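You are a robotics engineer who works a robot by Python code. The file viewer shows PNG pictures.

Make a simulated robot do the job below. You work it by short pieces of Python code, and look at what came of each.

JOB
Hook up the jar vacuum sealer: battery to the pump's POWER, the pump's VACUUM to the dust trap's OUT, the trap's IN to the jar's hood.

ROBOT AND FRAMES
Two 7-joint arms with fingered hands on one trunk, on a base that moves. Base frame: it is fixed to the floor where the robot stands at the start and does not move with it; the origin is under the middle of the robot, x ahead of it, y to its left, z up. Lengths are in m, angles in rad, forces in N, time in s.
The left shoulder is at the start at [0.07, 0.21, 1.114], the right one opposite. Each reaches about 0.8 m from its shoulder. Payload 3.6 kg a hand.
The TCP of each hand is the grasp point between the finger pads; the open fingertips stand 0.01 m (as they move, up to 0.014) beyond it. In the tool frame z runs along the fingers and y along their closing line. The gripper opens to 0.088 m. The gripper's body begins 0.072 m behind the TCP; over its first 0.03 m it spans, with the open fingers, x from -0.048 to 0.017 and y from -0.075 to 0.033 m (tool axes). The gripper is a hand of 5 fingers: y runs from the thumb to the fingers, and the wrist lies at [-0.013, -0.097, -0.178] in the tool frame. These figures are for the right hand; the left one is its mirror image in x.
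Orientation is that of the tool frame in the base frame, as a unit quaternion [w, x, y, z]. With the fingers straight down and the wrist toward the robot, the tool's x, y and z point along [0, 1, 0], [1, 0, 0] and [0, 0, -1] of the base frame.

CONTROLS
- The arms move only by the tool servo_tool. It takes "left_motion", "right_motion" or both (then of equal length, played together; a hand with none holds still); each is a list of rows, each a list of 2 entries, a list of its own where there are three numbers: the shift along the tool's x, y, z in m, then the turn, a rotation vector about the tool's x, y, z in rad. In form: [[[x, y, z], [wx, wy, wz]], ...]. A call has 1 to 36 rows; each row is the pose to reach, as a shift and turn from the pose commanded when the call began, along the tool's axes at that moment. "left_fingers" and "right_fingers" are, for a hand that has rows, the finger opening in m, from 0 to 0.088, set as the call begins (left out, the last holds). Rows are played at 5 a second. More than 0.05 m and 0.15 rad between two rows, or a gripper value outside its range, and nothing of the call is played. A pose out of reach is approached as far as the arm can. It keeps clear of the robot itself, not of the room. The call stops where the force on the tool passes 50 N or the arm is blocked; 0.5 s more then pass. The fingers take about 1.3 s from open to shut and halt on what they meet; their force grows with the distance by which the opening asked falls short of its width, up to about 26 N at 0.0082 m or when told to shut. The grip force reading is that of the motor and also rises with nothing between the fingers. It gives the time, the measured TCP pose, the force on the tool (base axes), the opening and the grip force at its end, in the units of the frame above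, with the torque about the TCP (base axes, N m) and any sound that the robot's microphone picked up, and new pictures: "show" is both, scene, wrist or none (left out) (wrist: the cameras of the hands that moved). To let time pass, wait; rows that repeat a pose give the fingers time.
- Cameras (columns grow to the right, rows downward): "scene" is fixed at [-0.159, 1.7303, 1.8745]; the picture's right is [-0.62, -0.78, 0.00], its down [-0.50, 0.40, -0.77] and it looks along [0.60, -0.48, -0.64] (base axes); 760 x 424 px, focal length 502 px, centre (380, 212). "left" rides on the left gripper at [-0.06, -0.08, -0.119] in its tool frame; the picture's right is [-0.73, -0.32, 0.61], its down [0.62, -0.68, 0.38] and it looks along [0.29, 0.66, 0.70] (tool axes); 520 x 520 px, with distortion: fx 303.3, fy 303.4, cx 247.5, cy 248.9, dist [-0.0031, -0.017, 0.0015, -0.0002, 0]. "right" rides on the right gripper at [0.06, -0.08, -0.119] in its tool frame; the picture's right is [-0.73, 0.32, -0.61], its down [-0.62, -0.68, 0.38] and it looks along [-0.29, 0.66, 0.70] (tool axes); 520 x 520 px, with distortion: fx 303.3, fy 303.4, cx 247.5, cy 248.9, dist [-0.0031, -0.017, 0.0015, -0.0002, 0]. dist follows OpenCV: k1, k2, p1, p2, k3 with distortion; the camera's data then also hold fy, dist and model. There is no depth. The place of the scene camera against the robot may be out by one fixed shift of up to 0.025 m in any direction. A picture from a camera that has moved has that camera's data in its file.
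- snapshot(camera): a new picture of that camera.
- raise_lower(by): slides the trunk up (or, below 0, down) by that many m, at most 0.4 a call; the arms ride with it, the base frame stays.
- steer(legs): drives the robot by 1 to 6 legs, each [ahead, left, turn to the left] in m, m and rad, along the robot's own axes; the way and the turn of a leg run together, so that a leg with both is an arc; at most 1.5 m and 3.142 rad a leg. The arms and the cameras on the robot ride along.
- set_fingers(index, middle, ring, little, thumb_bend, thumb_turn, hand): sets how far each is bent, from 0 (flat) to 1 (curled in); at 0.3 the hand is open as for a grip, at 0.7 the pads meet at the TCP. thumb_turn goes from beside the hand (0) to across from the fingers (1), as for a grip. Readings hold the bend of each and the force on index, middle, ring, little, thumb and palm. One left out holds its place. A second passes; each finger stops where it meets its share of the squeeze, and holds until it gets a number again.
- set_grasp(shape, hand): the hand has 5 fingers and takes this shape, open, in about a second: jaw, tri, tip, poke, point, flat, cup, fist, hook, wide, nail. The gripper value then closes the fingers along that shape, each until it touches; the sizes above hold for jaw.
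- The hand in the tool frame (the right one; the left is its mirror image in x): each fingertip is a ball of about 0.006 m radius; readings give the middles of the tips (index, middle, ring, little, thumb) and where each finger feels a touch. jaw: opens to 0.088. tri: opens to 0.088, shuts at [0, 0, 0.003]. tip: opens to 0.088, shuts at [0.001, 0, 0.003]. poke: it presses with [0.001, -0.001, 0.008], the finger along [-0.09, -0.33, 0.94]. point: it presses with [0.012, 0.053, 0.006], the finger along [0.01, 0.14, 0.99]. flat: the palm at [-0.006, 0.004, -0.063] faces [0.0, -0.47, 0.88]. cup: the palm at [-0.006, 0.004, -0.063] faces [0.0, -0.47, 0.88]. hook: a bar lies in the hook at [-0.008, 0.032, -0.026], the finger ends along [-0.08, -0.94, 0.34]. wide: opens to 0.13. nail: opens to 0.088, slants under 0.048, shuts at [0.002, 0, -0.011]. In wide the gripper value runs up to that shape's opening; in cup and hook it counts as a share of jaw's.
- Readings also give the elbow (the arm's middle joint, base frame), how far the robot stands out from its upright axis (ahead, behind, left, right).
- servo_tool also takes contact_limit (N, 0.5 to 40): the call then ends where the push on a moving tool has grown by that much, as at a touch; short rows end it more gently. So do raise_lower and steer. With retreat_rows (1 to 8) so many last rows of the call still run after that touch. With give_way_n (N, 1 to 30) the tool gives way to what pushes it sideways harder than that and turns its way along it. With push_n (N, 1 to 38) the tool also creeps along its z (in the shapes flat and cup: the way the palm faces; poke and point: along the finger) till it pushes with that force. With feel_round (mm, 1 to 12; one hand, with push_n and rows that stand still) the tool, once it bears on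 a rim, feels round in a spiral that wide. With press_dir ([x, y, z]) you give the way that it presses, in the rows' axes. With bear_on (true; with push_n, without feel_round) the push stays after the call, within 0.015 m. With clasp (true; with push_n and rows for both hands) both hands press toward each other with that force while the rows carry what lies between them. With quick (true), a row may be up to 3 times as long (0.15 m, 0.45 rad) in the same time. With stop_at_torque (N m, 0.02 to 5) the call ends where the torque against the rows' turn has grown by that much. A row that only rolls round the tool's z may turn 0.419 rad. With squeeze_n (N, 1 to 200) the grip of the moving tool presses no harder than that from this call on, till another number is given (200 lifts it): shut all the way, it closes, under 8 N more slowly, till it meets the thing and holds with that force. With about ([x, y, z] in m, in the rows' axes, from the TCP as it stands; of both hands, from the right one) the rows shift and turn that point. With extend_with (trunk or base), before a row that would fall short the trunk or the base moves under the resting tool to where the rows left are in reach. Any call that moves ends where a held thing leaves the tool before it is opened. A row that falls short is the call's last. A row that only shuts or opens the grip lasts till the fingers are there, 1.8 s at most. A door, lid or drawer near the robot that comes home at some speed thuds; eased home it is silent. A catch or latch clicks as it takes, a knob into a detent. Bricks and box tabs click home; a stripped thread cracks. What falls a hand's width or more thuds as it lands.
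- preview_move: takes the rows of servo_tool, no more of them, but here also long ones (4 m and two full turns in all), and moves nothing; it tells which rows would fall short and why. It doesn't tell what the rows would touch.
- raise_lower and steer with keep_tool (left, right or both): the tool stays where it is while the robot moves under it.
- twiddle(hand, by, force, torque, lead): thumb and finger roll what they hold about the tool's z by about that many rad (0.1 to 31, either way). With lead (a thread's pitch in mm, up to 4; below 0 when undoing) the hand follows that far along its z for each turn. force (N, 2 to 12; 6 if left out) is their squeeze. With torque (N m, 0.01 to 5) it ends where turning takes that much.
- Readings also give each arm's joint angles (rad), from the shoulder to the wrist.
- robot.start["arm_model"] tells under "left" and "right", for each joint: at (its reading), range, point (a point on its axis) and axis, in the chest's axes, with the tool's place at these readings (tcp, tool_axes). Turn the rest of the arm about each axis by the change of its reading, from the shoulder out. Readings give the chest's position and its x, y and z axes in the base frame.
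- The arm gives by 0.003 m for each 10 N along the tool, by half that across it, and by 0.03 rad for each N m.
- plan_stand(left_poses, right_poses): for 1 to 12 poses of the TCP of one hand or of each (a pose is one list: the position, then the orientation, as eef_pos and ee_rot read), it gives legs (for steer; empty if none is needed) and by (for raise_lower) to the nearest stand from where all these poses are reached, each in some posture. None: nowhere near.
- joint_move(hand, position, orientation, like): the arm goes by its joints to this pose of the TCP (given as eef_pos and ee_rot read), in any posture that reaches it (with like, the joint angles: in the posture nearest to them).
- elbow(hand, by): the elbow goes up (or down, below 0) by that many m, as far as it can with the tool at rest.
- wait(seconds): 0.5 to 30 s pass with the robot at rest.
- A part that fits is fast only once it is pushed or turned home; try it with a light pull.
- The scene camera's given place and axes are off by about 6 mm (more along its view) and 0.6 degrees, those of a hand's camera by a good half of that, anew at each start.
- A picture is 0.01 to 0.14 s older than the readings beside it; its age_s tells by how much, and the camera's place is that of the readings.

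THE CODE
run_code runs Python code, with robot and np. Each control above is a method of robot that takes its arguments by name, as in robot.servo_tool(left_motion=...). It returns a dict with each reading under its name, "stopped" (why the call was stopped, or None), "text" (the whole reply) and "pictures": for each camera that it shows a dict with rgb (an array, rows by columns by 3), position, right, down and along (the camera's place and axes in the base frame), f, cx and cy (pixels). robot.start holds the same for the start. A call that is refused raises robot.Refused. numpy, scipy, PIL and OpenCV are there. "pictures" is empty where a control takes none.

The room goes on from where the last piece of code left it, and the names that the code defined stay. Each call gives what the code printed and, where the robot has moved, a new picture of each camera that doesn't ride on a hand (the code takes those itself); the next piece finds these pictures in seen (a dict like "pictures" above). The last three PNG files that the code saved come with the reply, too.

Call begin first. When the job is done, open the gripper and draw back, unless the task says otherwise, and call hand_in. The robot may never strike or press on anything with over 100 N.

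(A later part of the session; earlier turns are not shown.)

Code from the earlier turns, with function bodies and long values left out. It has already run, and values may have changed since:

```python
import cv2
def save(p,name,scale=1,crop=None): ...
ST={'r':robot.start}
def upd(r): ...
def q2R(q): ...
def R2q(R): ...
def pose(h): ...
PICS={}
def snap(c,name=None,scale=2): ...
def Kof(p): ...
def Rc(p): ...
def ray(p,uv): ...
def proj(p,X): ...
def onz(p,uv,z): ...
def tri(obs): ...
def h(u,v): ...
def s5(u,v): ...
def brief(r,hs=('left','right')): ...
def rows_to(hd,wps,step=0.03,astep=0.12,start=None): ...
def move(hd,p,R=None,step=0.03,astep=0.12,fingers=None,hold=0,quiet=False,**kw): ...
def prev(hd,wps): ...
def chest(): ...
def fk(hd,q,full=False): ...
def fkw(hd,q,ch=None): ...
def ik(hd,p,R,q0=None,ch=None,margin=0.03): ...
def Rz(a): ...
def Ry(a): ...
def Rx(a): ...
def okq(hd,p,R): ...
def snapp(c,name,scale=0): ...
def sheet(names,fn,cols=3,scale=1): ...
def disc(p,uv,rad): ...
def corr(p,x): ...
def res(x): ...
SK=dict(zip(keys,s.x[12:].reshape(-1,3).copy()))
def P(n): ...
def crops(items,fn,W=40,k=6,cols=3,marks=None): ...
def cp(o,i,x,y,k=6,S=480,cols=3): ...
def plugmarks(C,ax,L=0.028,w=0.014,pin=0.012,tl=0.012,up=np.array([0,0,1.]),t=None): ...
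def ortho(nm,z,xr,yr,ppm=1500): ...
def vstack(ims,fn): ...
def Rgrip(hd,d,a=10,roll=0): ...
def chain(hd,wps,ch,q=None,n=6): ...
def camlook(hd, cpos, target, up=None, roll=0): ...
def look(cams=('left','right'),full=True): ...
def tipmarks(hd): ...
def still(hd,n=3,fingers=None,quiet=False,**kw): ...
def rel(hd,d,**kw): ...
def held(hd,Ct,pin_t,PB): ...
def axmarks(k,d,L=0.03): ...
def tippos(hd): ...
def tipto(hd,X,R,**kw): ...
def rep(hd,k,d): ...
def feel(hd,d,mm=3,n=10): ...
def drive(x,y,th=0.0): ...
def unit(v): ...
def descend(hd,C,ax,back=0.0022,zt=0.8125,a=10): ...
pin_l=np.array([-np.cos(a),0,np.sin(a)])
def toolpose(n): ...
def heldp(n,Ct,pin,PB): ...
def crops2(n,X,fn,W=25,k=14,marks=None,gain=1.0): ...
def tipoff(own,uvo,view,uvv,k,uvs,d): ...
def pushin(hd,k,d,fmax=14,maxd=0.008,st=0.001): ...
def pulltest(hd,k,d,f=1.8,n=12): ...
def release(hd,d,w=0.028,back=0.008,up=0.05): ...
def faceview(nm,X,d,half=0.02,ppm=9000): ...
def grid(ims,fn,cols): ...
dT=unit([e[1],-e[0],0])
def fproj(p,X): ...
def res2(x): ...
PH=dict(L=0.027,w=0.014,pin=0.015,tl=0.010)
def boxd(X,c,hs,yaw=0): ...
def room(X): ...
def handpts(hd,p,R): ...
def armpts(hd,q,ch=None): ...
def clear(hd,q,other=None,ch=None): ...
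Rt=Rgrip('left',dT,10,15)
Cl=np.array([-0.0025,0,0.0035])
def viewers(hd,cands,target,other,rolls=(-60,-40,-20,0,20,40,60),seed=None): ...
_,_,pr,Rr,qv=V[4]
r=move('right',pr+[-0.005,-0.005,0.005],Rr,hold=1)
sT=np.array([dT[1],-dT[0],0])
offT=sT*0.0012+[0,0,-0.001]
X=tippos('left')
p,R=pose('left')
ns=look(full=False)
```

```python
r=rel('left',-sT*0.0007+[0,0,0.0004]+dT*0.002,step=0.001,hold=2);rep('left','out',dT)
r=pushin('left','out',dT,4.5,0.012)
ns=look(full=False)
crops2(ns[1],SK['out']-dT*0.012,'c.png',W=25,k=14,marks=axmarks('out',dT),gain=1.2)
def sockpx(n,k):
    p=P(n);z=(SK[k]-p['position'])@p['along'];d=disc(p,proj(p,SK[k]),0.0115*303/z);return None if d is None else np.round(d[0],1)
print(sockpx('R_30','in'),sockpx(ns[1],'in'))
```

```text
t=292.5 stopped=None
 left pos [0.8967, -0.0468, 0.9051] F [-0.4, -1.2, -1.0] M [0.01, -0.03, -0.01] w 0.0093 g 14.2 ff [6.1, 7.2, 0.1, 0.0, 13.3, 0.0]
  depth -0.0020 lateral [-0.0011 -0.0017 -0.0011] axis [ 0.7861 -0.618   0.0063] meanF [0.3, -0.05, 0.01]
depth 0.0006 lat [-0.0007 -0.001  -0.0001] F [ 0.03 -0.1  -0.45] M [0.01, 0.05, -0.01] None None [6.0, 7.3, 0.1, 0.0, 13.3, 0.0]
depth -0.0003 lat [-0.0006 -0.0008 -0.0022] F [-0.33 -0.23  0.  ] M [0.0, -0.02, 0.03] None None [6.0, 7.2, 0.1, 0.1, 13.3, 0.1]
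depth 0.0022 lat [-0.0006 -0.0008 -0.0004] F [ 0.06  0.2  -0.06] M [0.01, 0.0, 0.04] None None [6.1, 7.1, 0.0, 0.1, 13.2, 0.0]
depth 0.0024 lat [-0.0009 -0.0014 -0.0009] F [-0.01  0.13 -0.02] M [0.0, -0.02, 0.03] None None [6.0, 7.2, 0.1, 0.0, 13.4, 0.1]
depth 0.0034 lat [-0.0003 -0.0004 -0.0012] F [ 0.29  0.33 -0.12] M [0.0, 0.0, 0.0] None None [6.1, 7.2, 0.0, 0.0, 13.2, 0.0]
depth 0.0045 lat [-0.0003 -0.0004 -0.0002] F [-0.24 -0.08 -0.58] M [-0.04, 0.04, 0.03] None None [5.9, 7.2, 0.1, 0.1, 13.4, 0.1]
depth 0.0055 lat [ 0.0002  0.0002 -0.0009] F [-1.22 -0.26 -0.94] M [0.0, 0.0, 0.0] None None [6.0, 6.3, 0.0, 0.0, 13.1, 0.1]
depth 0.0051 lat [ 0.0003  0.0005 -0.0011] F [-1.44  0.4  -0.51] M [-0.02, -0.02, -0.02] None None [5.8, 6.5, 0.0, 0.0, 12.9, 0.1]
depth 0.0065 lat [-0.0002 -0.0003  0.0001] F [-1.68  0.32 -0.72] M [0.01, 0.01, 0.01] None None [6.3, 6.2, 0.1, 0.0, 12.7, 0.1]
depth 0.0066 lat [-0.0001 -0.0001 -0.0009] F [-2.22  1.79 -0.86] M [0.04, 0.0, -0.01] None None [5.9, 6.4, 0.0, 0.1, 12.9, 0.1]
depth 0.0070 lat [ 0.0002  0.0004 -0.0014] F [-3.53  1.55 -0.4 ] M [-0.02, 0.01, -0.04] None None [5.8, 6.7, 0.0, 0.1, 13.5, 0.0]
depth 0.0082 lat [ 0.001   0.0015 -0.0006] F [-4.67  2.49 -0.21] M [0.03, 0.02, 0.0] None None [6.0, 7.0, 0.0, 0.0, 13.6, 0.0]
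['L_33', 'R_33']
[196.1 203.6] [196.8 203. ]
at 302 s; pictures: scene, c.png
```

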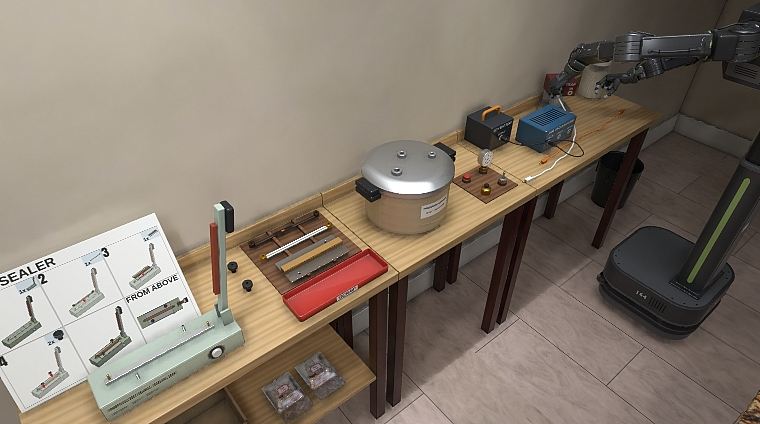

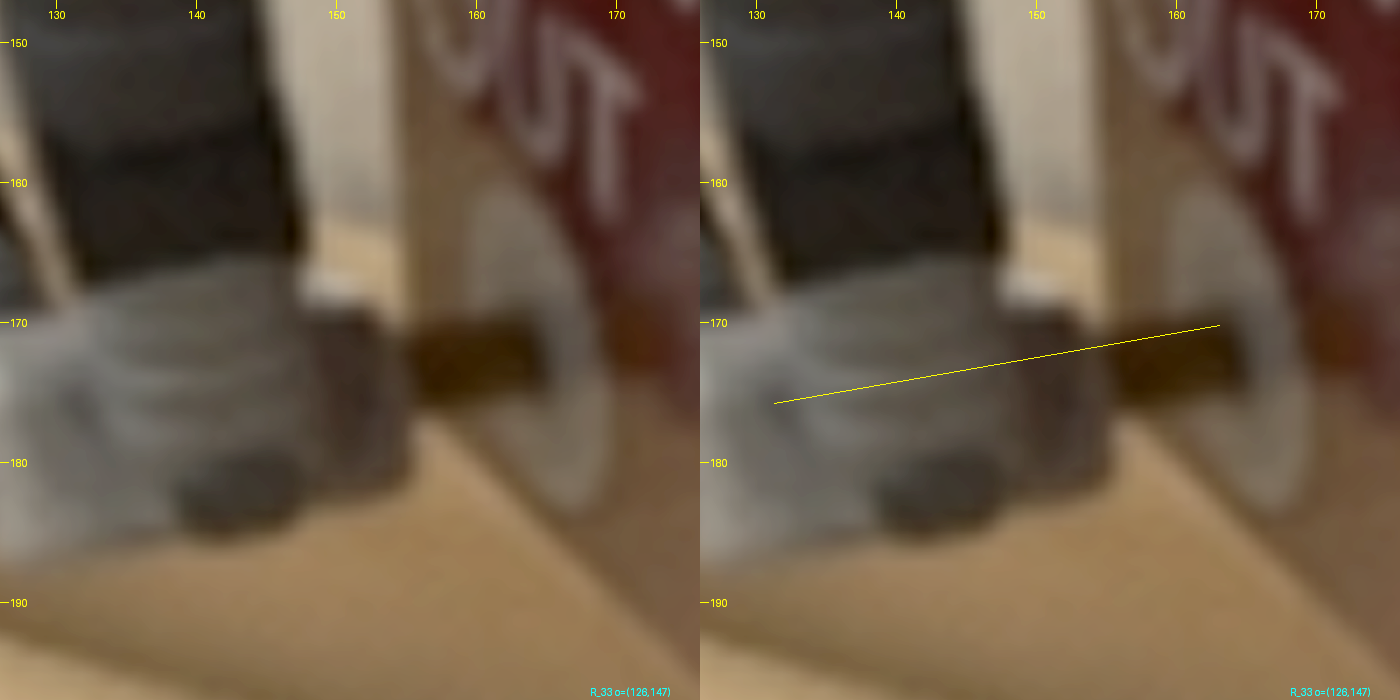

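```python
def track(ref,new,box):
    a_=cv2.cvtColor(np.asarray(ref['rgb']),cv2.COLOR_RGB2GRAY).astype(np.float32);b_=cv2.cvtColor(np.asarray(new['rgb']),cv2.COLOR_RGB2GRAY).astype(np.float32)
    x0,y0,x1,y1=box;m=15;t=a_[y0:y1,x0:x1];s_=b_[y0-m:y1+m,x0-m:x1+m]
    res_=cv2.matchTemplate(s_,t,cv2.TM_CCOEFF_NORMED);_,mx,_,(u,v)=cv2.minMaxLoc(res_)
    def sp(l,c,r_): return 0.5*(l-r_)/(l-2*c+r_) if (l-2*c+r_)!=0 else 0
    du=sp(*res_[v,u-1:u+2]) if 0<u<2*m else 0;dv=sp(*res_[v-1:v+2,u]) if 0<v<2*m else 0
    return np.round([u-m+du,v-m+dv],1)
def pushwatch(hd,k,d,view,ref,boxes,fmax=9,n=10,st=0.001,maxpx=3):
    for i in range(n):
        r=rel(hd,d*st,hold=2,quiet=True);F=np.array(r[hd+'_mean force']);e=tippos(hd)-SK[k]
        p=snap(view);mv=[track(ref,p,b) for b in boxes]
        print('depth %.4f'%(e@d),'F',F,'ax %.1f'%(F@d),r.get('heard'),r['stopped'],mv)
        if r.get('heard') or -F@d>fmax or r['stopped'] or np.abs(mv[0]).max()>maxpx: break
    return r
BX=[(195,125,300,215),(150,240,240,305)]
r=pushwatch('left','out',dT,'right',PICS['R_30'],BX,9,12)
ns=look()
crops2(ns[1],SK['out']-dT*0.012,'c.png',W=25,k=14,marks=axmarks('out',dT),gain=1.2)
```

```text
depth 0.0100 F [-4.65  1.48 -0.2 ] ax -4.7 None None [array([ 0.4, -0.6], dtype=float32), array([ 0.4, -0.9], dtype=float32)]
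depth 0.0116 F [-5.7   1.72  0.74] ax -5.7 None None [array([ 0.9, -0.4], dtype=float32), array([ 0.6, -0.6], dtype=float32)]
depth 0.0106 F [-4.8   3.    0.91] ax -5.7 None None [array([ 1. , -0.3], dtype=float32), array([ 0.6, -0.6], dtype=float32)]
depth 0.0107 F [-5.91  3.7   0.81] ax -7.0 None None [array([ 0.9, -0.4], dtype=float32), array([ 0.6, -0.6], dtype=float32)]
depth 0.0133 F [-8.99  4.21  1.78] ax -9.8 None None [array([ 1.3, -0.4], dtype=float32), array([ 0.9, -1. ], dtype=float32)]
['L_34', 'R_34']
at 307 s; pictures: scene, full.png, c.png
```

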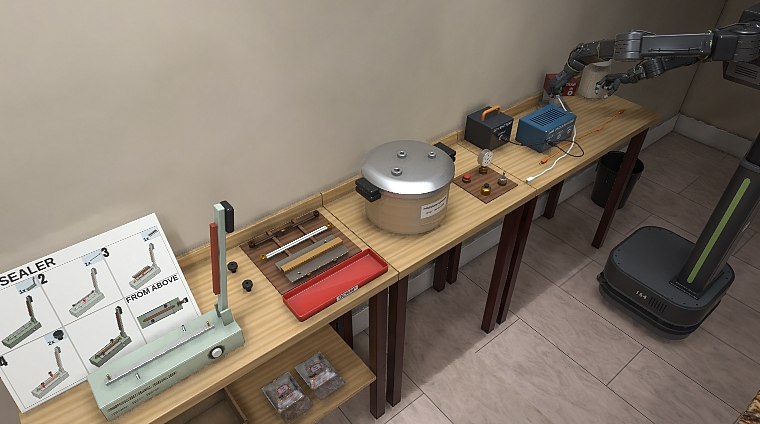

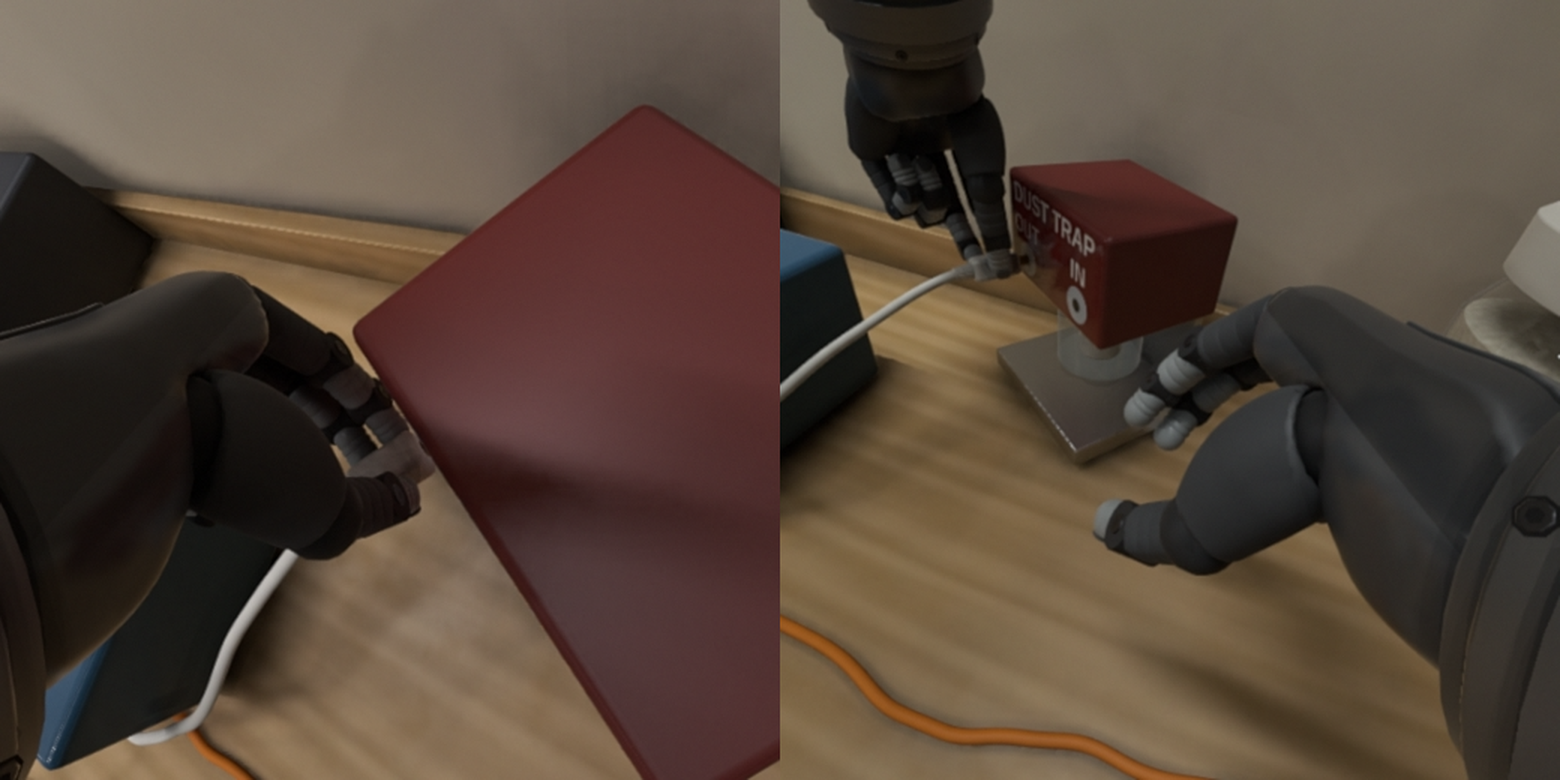

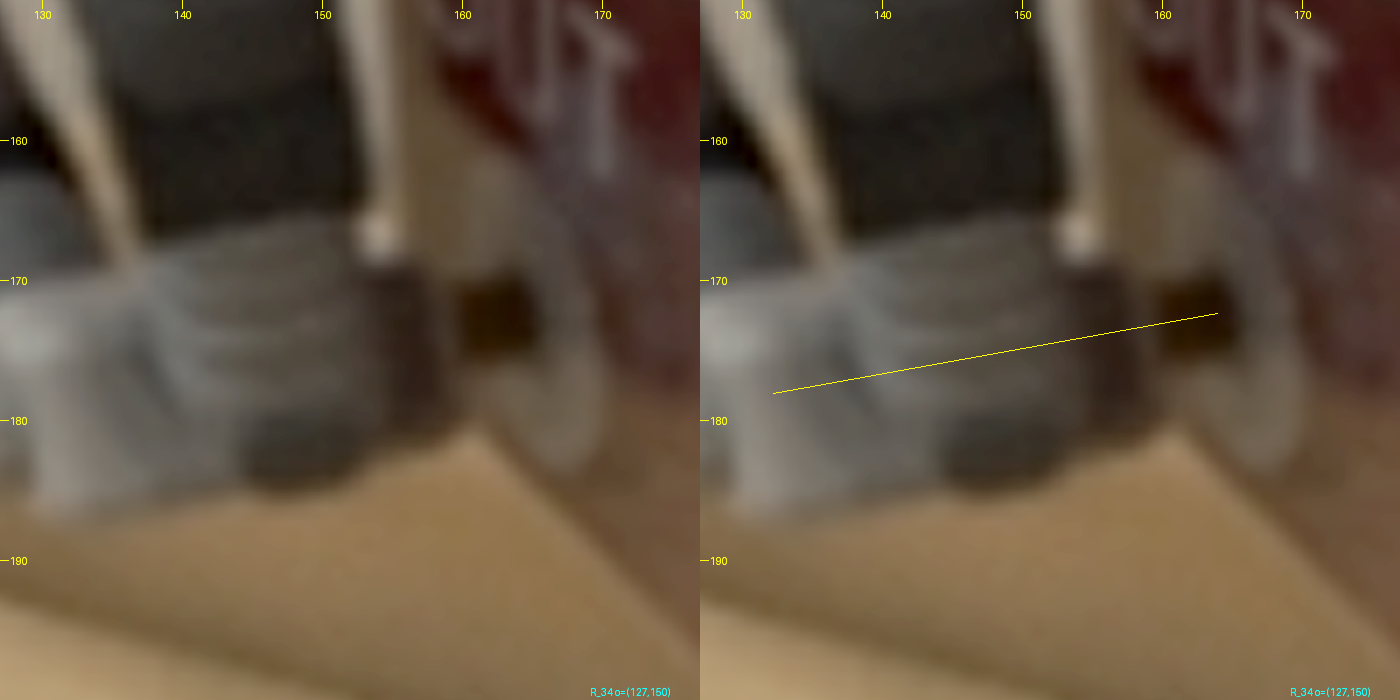

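```python
def pushwatch(hd,k,d,view,ref,boxes,fmax=9,n=10,st=0.001,maxpx=3,stop_on_sound=True):
    F=np.array(ST['r'].get(hd+'_mean force') or [0,0,0.])
    for i in range(n):
        lat=np.clip((F-(F@d)*d)*0.00015,-0.0005,0.0005)
        r=rel(hd,d*st+lat,hold=2,quiet=True);F=np.array(r[hd+'_mean force']);e=tippos(hd)-SK[k]
        p=snap(view);mv=[track(ref,p,b) for b in boxes]
        print('depth %.4f'%(e@d),'ax %.1f'%(F@d),'lat',np.round(F-(F@d)*d,1),r.get('heard'),r['stopped'],*mv,r[hd+'_finger forces'])
        if (stop_on_sound and r.get('heard')) or -F@d>fmax or r['stopped'] or np.abs(mv[0]).max()>maxpx: break
    return r
r=pushwatch('left','out',dT,'right',PICS['R_30'],BX,14,10,maxpx=4)
ns=look(full=False)
crops2(ns[1],SK['out']-dT*0.012,'c.png',W=25,k=14,marks=axmarks('out',dT),gain=1.2)
```

```text
depth 0.0139 ax -10.9 lat [-0.5 -0.8  1.6] None None [ 1.8 -0.5] [ 1. -1.] [7.5, 6.5, 0.0, 0.1, 16.1, 0.0]
depth 0.0136 ax -11.4 lat [-0.1 -0.2  2. ] None None [ 3.  -1.6] [ 1.1 -1.6] [8.4, 6.2, 0.0, 0.0, 16.0, 0.0]
depth 0.0139 ax -10.4 lat [-0.2 -0.3  2. ] None None [ 3.3 -2.1] [ 1.2 -1.7] [8.4, 6.2, 0.0, 0.0, 16.1, 0.1]
depth 0.0164 ax -12.0 lat [-0.4 -0.7  3.5] None None [ 5.3 -3.7] [ 2.  -2.3] [7.4, 5.8, 0.1, 0.0, 15.1, 0.1]
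['L_35', 'R_35']
at 310 s; pictures: scene, c.png
```

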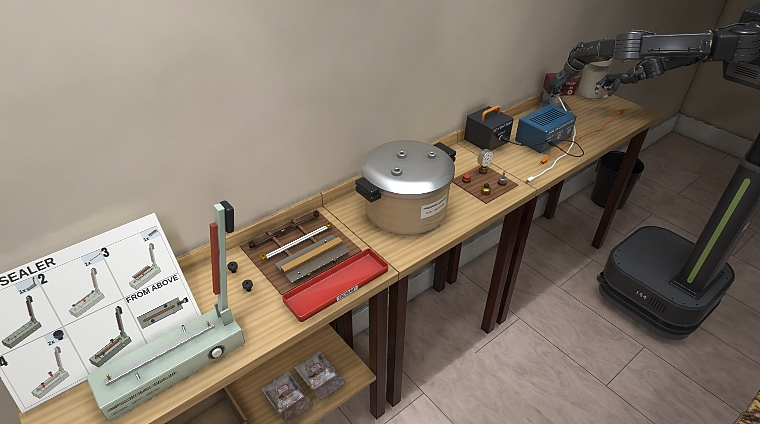

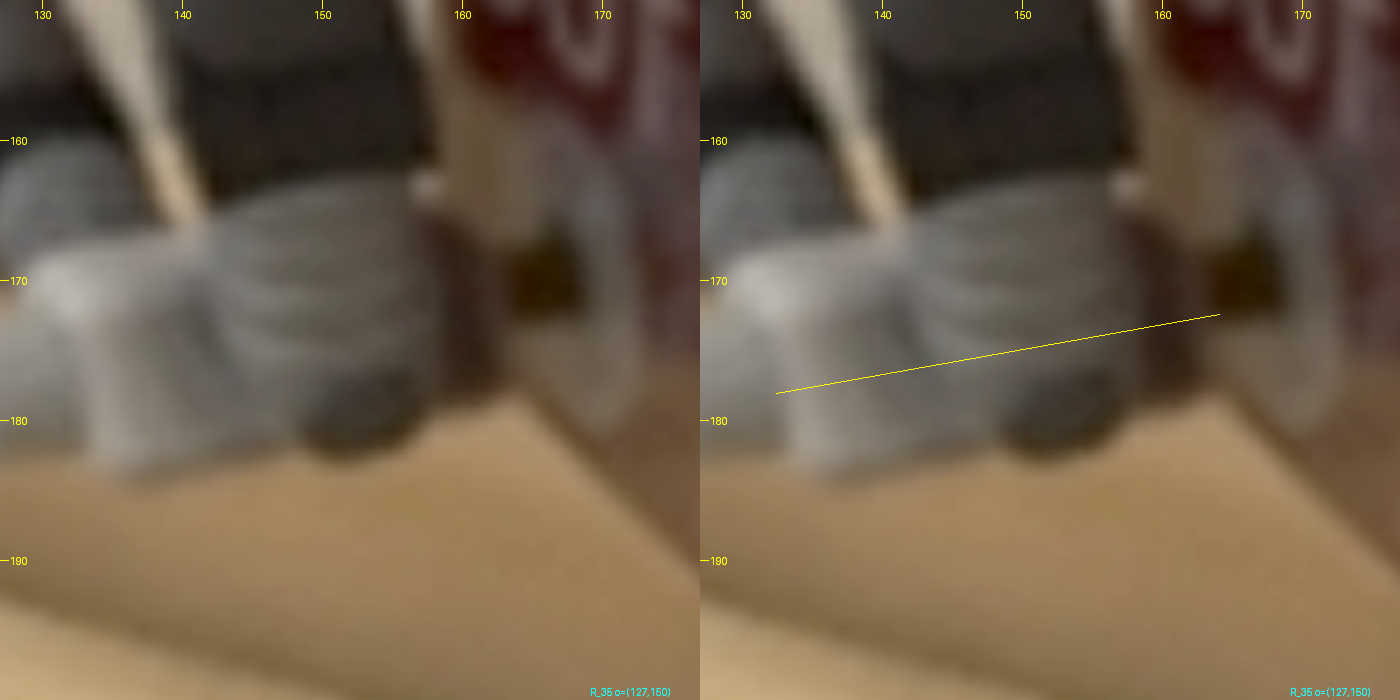

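```python
for i in range(8):
    r=rel('left',-dT*0.001+[0,0,-0.0003],hold=2,quiet=True);F=np.array(r['left_mean force']);p=snap('right')
    print('ax %.1f'%(F@dT),np.round(F-(F@dT)*dT,1),[track(PICS['R_30'],p,b) for b in BX])
    if -F@dT<3: break
def f15(u,v,right=True): return ((u-(780 if right else 0))/1.5-0.17,v/1.5-0.17)
A1,e=tri([(P('R_30'),f15(1009,168)),(P('L_30'),f15(557,190,False))]);print(A1,e)
zt=A1[2]
for uv in [(1009,168),(1128,160),(1237,216),(1106,240)]:
    X=onz(P('R_30'),f15(*uv),zt);v=X-SK['out'];print(X,'behind %.3f right %.3f'%(v@dT,v@sT))
for uv in [(530,375),(702,608)]:
    X=onz(P('L_30'),f15(*uv,False),0.816);v=X-SK['out'];print(X,'behind %.3f right %.3f'%(v@dT,v@sT))
X=onz(P('R1'),h(262,113),0.816);v=X-SK['out'];print(X,'behind %.3f right %.3f'%(v@dT,v@sT))
```

```text
ax -10.4 [-0.4 -0.7  1.8] [array([ 4.1, -2.9], dtype=float32), array([ 1.3, -2. ], dtype=float32)]
ax -9.9 [-0.6 -0.8  1.9] [array([ 3.7, -2.5], dtype=float32), array([ 1.3, -2. ], dtype=float32)]
ax -9.6 [-0.3 -0.5  1. ] [array([ 2.3, -1.3], dtype=float32), array([ 1.1, -1.3], dtype=float32)]
ax -9.9 [-0.1 -0.1  1.3] [array([ 2.1, -1.2], dtype=float32), array([ 1.1, -1.2], dtype=float32)]
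ax -8.4 [-0.6 -0.9  0.7] [array([ 0.9, -0.4], dtype=float32), array([ 0.6, -0.6], dtype=float32)]
ax -6.7 [-0.4 -0.6  1.6] [array([ 0.6, -0.3], dtype=float32), array([ 0.8, -0.5], dtype=float32)]
ax -3.9 [0.1 0.2 2.2] [array([ 0.3, -0.7], dtype=float32), array([ 0.4, -0.9], dtype=float32)]
ax -2.8 [-0.1 -0.1  2.6] [array([ 0.2, -0.7], dtype=float32), array([ 0.3, -0.9], dtype=float32)]
[ 0.9377 -0.05    0.9505] [array([-1. ,  0.1]), array([ 2.6, -1.2])]
[ 0.9387 -0.0504  0.9505] behind 0.003 right -0.022
[ 1.0105 -0.0987  0.9505] behind 0.090 right -0.022
[ 0.9532 -0.1861  0.9505] behind 0.092 right 0.082
[ 0.8788 -0.1372  0.9505] behind 0.003 right 0.084
[ 0.9279 -0.0365  0.816 ] behind -0.013 right -0.027
[ 0.8627 -0.133   0.816 ] behind -0.013 right 0.089
[ 0.9516 -0.1846  0.816 ] behind 0.090 right 0.082
at 316 s; pictures: scene
```

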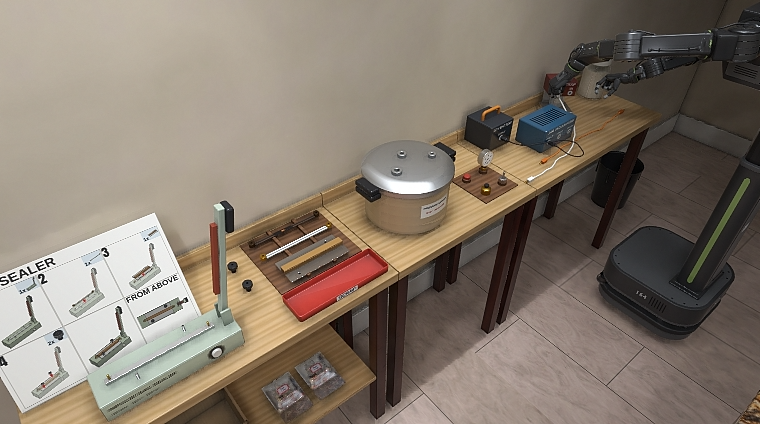

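```python
def Rpress(yaw,tilt):
    y0=np.array([np.cos(np.radians(yaw)),np.sin(np.radians(yaw)),0]);z0=np.array([0,0,-1.]);return np.array([np.cross(y0,z0),y0,z0]).T@Rx(-tilt)
PT=SK['out']+dT*0.024+sT*0.064;PT[2]=0.951
oth=armpts('left',ST['r']['left_joint angles'])
pk=np.array([0.001,-0.001,0.008])
for yaw in (55,70):
  for tilt in (25,35):
    R=Rpress(yaw,tilt);p=PT-R@pk;q,e1,e2=ik('right',p,R);X,r_=armpts('right',q)
    print(yaw,tilt,np.round(q,2),round(e1,4),np.round(clear('right',q,oth),3),np.round(room(X)-r_,3))
Rs=Rpress(62,30);ps=PT-Rs@pk
print(prev('right',[(np.array([0.80,-0.22,1.0]),None),(ps+[-0.02,-0.03,0.03],Rs),(ps,Rs)]))
```

```text
55 25 [ 1.4   0.   -2.05  0.99 -0.02 -0.05  1.74] 0.0 [-0.009  0.003] [-0.003 -0.003 -0.009  0.032  0.029  0.021  0.028  0.059  0.058  0.047  0.106  0.193  0.149  0.11   0.083  0.056  0.042  0.339  0.266]
55 35 [ 1.13  0.1  -1.63  1.02 -0.3  -0.04  1.55] 0.0 [-0.01   0.008] [-0.    -0.    -0.01   0.034  0.029  0.021  0.025  0.057  0.054  0.047  0.106  0.224  0.176  0.131  0.091  0.06   0.043  0.354  0.288]
70 25 [ 1.29 -0.04 -1.86  0.71 -0.31  0.39  1.72] 0.0 [-0.01   0.003] [-0.003 -0.003 -0.01   0.032  0.029  0.02   0.027  0.055  0.031  0.034  0.111  0.196  0.146  0.098  0.073  0.051  0.029  0.341  0.268]
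70 35 [ 1.14  0.02 -1.6   0.72 -0.28  0.42  1.44] 0.0 [-0.011  0.008] [-0.    -0.    -0.011  0.034  0.029  0.019  0.023  0.052  0.021  0.003  0.108  0.212  0.161  0.111  0.064  0.023 -0.002  0.349  0.281]
every row is in reach
right fingertips at the last pose, as now bent (base frame): [[0.911, -0.114, 0.966], [0.925, -0.122, 0.966], [0.914, -0.17, 0.996], [0.921, -0.178, 1.001], [0.901, -0.15, 0.946]]
at 316 s; pictures: scene
```

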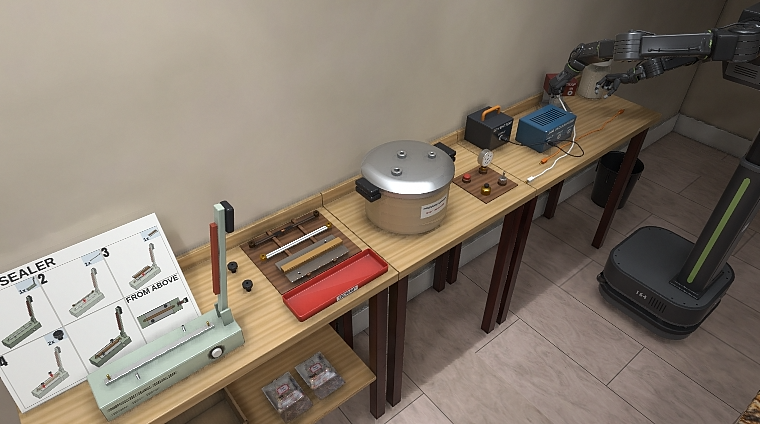

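```python
Y,s_=oth
for (b,rt) in [(0.024,0.064),(0.024,0.072),(0.04,0.072)]:
 for yaw,tilt in [(55,30),(55,42),(62,38),(45,38)]:
    PT=SK['out']+dT*b+sT*rt;PT[2]=0.951
    R=Rpress(yaw,tilt);p=PT-R@pk;q,e1,e2=ik('right',p,R);X,r_=armpts('right',q)
    D=np.linalg.norm(X[:,None]-Y[None],axis=-1)-r_[:,None]-s_[None]
    i,j=np.unravel_index(D.argmin(),D.shape)
    print(b,rt,yaw,tilt,np.round(q,1),round(e1,4),'other %.3f'%D.min(),i,j,np.round(D.min(1)[:11],3),'room %.3f'%(room(X)-r_)[3:].min())
```

```text
0.024 0.064 55 30 [ 1.3  0.1 -1.8  1.  -0.2 -0.1  1.6] 0.0 other 0.008 3 10 [0.033 0.046 0.06  0.008 0.027 0.065 0.009 0.049 0.086 0.12  0.093] room 0.021
0.024 0.064 55 42 [ 0.9  0.1 -1.3  1.  -0.4  0.1  1.3] 0.0 other 0.011 3 10 [0.035 0.048 0.059 0.011 0.032 0.076 0.025 0.067 0.106 0.142 0.117] room 0.022
0.024 0.064 62 38 [ 1.1  0.1 -1.5  0.9 -0.3  0.2  1.4] 0.0 other 0.009 3 10 [0.034 0.046 0.061 0.009 0.029 0.073 0.02  0.062 0.1   0.137 0.118] room 0.020
0.024 0.064 45 38 [ 1.   0.1 -1.6  1.1 -0.4 -0.3  1.6] 0.0 other 0.009 3 10 [0.036 0.05  0.057 0.009 0.031 0.071 0.019 0.06  0.098 0.124 0.096] room 0.020
0.024 0.072 55 30 [ 1.3  0.1 -1.8  1.1 -0.2 -0.1  1.6] 0.0 other 0.010 3 10 [0.037 0.05  0.066 0.01  0.03  0.07  0.016 0.056 0.094 0.127 0.1  ] room 0.028
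0.024 0.072 55 42 [ 0.9  0.1 -1.3  1.1 -0.4  0.   1.4] 0.0 other 0.015 3 10 [0.04  0.052 0.065 0.015 0.036 0.081 0.031 0.075 0.114 0.15  0.124] room 0.028
0.024 0.072 62 38 [ 1.1  0.1 -1.5  1.  -0.3  0.2  1.4] 0.0 other 0.013 3 10 [0.038 0.049 0.067 0.013 0.032 0.078 0.026 0.069 0.108 0.144 0.125] room 0.021
0.024 0.072 45 38 [ 1.   0.1 -1.6  1.2 -0.4 -0.3  1.6] 0.0 other 0.012 3 10 [0.04  0.053 0.064 0.012 0.036 0.077 0.026 0.068 0.105 0.132 0.102] room 0.028
0.04 0.072 55 30 [ 1.3  0.1 -1.8  1.  -0.2 -0.   1.7] 0.0 other 0.015 3 10 [0.05  0.059 0.077 0.015 0.041 0.073 0.022 0.061 0.097 0.132 0.103] room 0.026
0.04 0.072 55 42 [ 0.9  0.1 -1.3  1.  -0.4  0.1  1.3] 0.0 other 0.019 3 10 [0.052 0.057 0.076 0.019 0.047 0.084 0.037 0.078 0.116 0.152 0.127] room 0.028
0.04 0.072 62 38 [ 1.1  0.1 -1.5  0.9 -0.3  0.2  1.4] 0.0 other 0.017 3 10 [0.051 0.057 0.078 0.017 0.043 0.082 0.033 0.075 0.112 0.148 0.129] room 0.005
0.04 0.072 45 38 [ 1.   0.1 -1.5  1.1 -0.4 -0.3  1.6] 0.0 other 0.017 3 10 [0.053 0.059 0.074 0.017 0.046 0.078 0.03  0.069 0.106 0.137 0.104] room 0.028
at 316 s; pictures: none, as the robot has not moved
```

```python
PT=SK['out']+dT*0.028+sT*0.069;PT[2]=0.951
Rs=Rpress(52,38);ps=PT-Rs@pk
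r=move('right',[0.80,-0.235,0.99],None)
r=upd(robot.set_grasp(shape='poke',hand='right'));print(r['right_fingertips'])
r=move('right',ps+sT*0.07+[0,0,0.025],Rs,hold=1)
r=move('right',ps+[0,0,0.012],Rs,step=0.008,contact_limit=4,hold=1);brief(r)
p,R=pose('right');print(p+np.array(r['right_fingertips'])@R.T)
ns=look()
```

```text
t=316.9 stopped=None
 right pos [0.8019, -0.236, 0.9922] F [-0.3, -0.2, 0.4] M [-0.02, 0.02, 0.0] w 0.0263 g 0.1 ff [0.0, 0.0, 0.1, 0.1, 0.1, 0.0]
[[0.0019, 0.0021, 0.0032], [-0.0065, -0.0032, -0.0349], [-0.0222, -0.0066, -0.0407], [-0.0318, -0.0069, -0.0474], [0.0105, 0.0005, -0.031]]
t=321.0 stopped=None
 right pos [0.8648, -0.1992, 0.9814] F [-0.2, -0.2, 0.6] M [0.02, -0.03, -0.01] w 0.0003 g 0.1 ff [0.0, 0.0, 0.1, 0.1, 0.1, 0.1]
t=324.3 stopped=None
 right pos [0.9087, -0.1429, 0.9702] F [0.7, 0.2, 0.8] M [-0.01, 0.0, 0.01] w 0.0003 g 0.2 ff [0.1, 0.1, 0.1, 0.0, 0.0, 0.0]
t=324.3 stopped=None
 left pos [0.9088, -0.0533, 0.9044] F [-1.1, 0.3, 2.2] M [0.0, 0.02, -0.01] w 0.0095 g 16.0 ff [7.9, 6.0, 0.0, 0.0, 15.3, 0.0]
 right pos [0.9087, -0.1429, 0.9702] F [0.7, 0.2, 0.8] M [-0.01, 0.0, 0.01] w 0.0003 g 0.2 ff [0.1, 0.1, 0.1, 0.0, 0.0, 0.0]
[[ 0.9082 -0.1402  0.9675]
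 [ 0.8978 -0.1675  0.9994]
 [ 0.9057 -0.1825  1.0031]
 [ 0.9096 -0.1915  1.007 ]
 [ 0.8908 -0.1584  0.9946]]
['L_36', 'R_36']
at 325 s; pictures: scene, full.png
```

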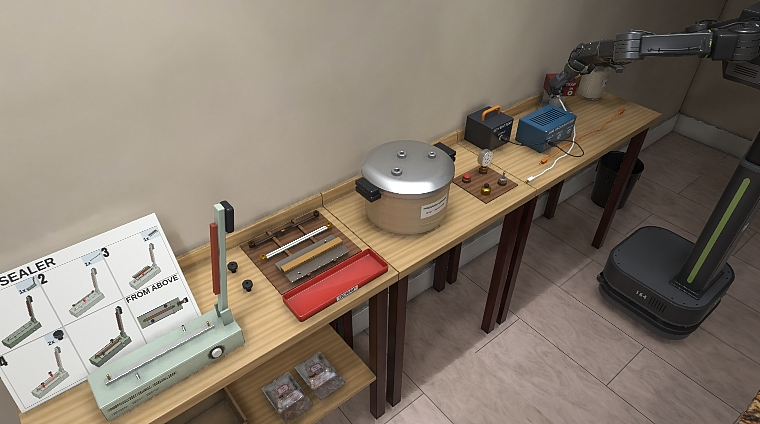

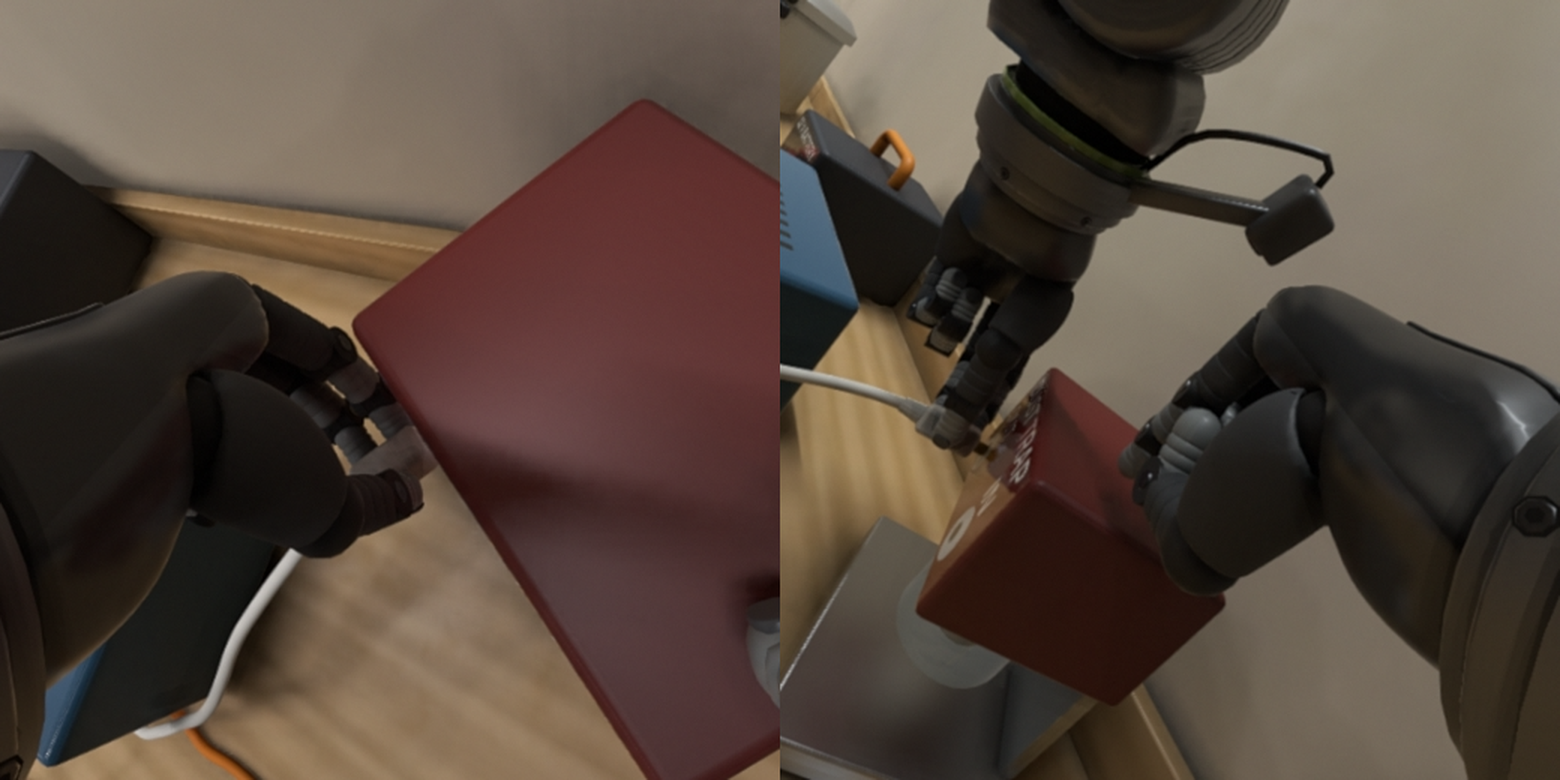

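```python
r=rel('right',[0.001,0.002,-0.016],step=0.002,contact_limit=3)
p,R=pose('right')
r=upd(robot.servo_tool(right_motion=[[[0,0,0],[0,0,0]]]*10,push_n=16,bear_on=True,press_dir=[float(v) for v in R.T@np.array([0,0,-1.])]));brief(r)
ns=look();brief(ST['r'])
```

```text
t=327.3 stopped=stopped in row 9 (right hand): the force on the tool changed by as much as was asked; the commanded pose now lies on the row's line, as far along as the tool got
 right pos [0.9096, -0.1427, 0.9574] F [-0.7, 1.2, 2.4] M [0.0, -0.03, 0.03] w 0.0003 g 0.1 ff [2.2, 0.0, 0.0, 0.0, 0.0, 0.0]
t=329.7 stopped=None
 left pos [0.9082, -0.0549, 0.9053] F [1.5, 1.1, -0.5] M [0.02, -0.02, 0.0] w 0.0090 g 15.0 ff [7.5, 6.1, 0.1, 0.1, 12.4, 0.1]
 right pos [0.9086, -0.1418, 0.9555] F [0.0, -0.9, 17.3] M [0.06, 0.02, 0.02] w 0.0003 g 0.0 ff [16.7, 0.0, 0.0, 0.0, 0.0, 0.0]
['L_37', 'R_37']
t=330.2 stopped=None
 left pos [0.9082, -0.0549, 0.9053] F [1.8, 0.4, 0.6] M [0.02, 0.0, 0.0] w 0.0090 g 14.5 ff [7.4, 6.1, 0.1, 0.0, 12.5, 0.0]
 right pos [0.9087, -0.1417, 0.9555] F [-1.0, -0.4, 18.0] M [0.07, 0.0, -0.02] w 0.0003 g 0.1 ff [16.4, 0.0, 0.1, 0.0, 0.0, 0.0]
at 330 s; pictures: scene, full.png
```

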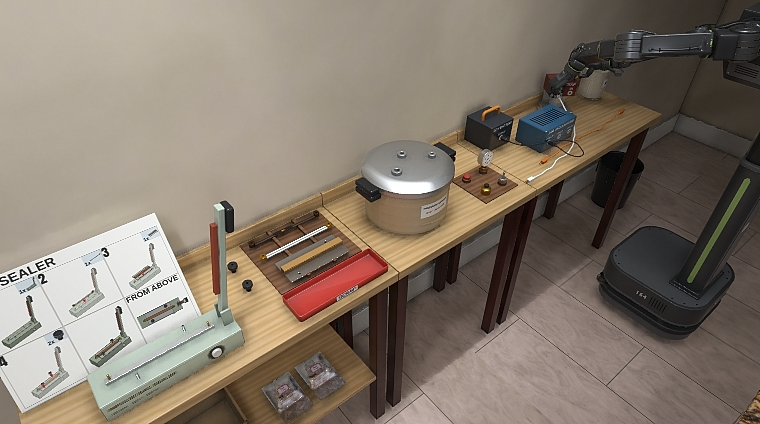

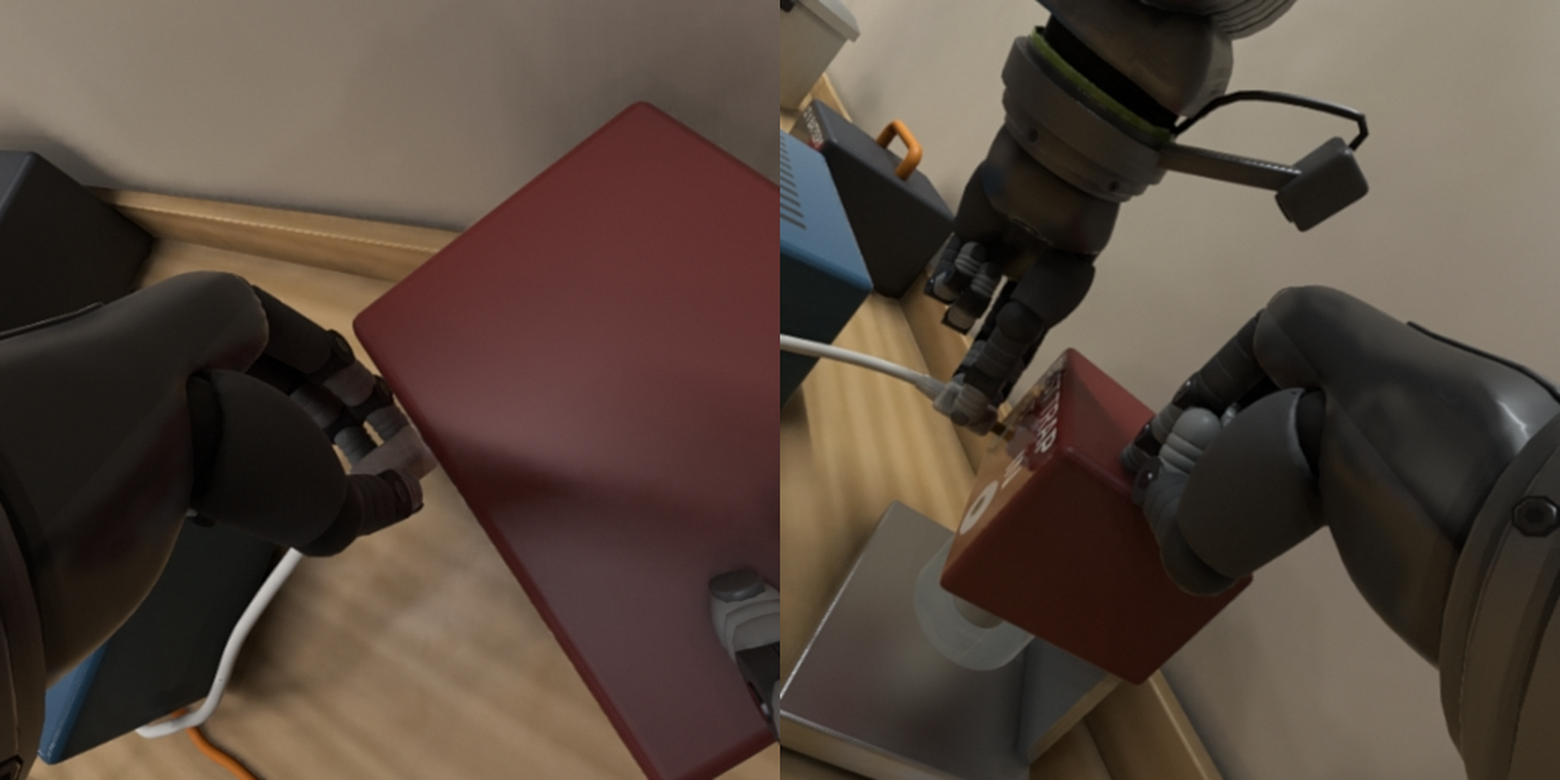

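```python
BX2=[(110,300,215,410),(20,340,120,470)]
r=pushwatch('left','out',dT,'right',PICS['R_37'],BX2,20,16,maxpx=6);brief(r)
ns=look()
crops([('R_37',SK['out']-dT*0.01),(ns[1],SK['out']-dT*0.01)],'c.png',W=30,k=11,cols=2)
```

```text
depth 0.0121 ax 0.8 lat [ 0.6  0.9 -0.2] None None [ 0.6 -1. ] [ 0.8 -1.1] [7.5, 6.2, 0.1, 0.1, 12.4, 0.1]
depth 0.0136 ax -0.8 lat [ 0.5  0.7 -0.6] None None [ 0.8 -1.3] [ 1.  -1.2] [7.4, 6.5, 0.1, 0.0, 13.5, 0.0]
depth 0.0136 ax -3.7 lat [ 0.1  0.2 -0.1] None None [ 1.2 -1.3] [ 1.8 -2.1] [7.4, 6.7, 0.0, 0.1, 14.1, 0.1]
depth 0.0137 ax -4.8 lat [ 0.7  1.  -0.3] None None [ 2.2 -2.1] [ 2.9 -2.9] [7.4, 6.4, 0.1, 0.0, 12.5, 0.0]
depth 0.0142 ax -7.0 lat [1.  1.4 1.1] None None [ 1.3 -0.5] [ 1.2 -0.7] [7.7, 6.1, 0.0, 0.0, 12.6, 0.0]
depth 0.0153 ax -8.7 lat [0.  0.1 0.7] None None [ 1.7 -1.4] [ 2.  -1.8] [7.2, 5.7, 0.0, 0.0, 12.9, 0.1]
depth 0.0158 ax -10.4 lat [0.3 0.4 0.6] None None [ 1.7 -1.3] [ 2.  -1.8] [7.7, 6.2, 0.1, 0.0, 13.5, 0.1]
depth 0.0151 ax -10.2 lat [0.1 0.2 0.3] None None [ 1.8 -1.2] [ 2.  -1.7] [8.2, 7.0, 0.1, 0.0, 15.1, 0.1]
depth 0.0152 ax -10.2 lat [0.3 0.5 0.9] None None [ 1.8 -1.1] [ 2.  -1.6] [8.1, 6.7, 0.0, 0.0, 14.6, 0.0]
depth 0.0161 ax -12.0 lat [0.3 0.4 1. ] None None [ 1.9 -1. ] [ 2.1 -1.6] [7.1, 6.6, 0.0, 0.1, 13.9, 0.0]
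depth 0.0189 ax -8.8 lat [0.4 0.5 0.5] snap None [ 1.7 -1.2] [ 2.  -1.7] [8.5, 7.4, 0.0, 0.0, 15.5, 0.1]
t=340.2 stopped=None
 left pos [0.9147, -0.0575, 0.9059] F [-6.1, 6.2, 0.5] M [0.02, 0.02, -0.04] w 0.0098 g 16.6 ff [8.5, 7.4, 0.0, 0.0, 15.5, 0.1]
 right pos [0.9084, -0.1418, 0.9548] F [-1.3, -2.8, 14.2] M [0.08, -0.04, -0.01] w 0.0003 g 0.2 ff [15.2, 0.1, 0.0, 0.1, 0.0, 0.0]
 heard: snap
['L_38', 'R_38']
at 341 s; pictures: scene, full.png, c.png
```

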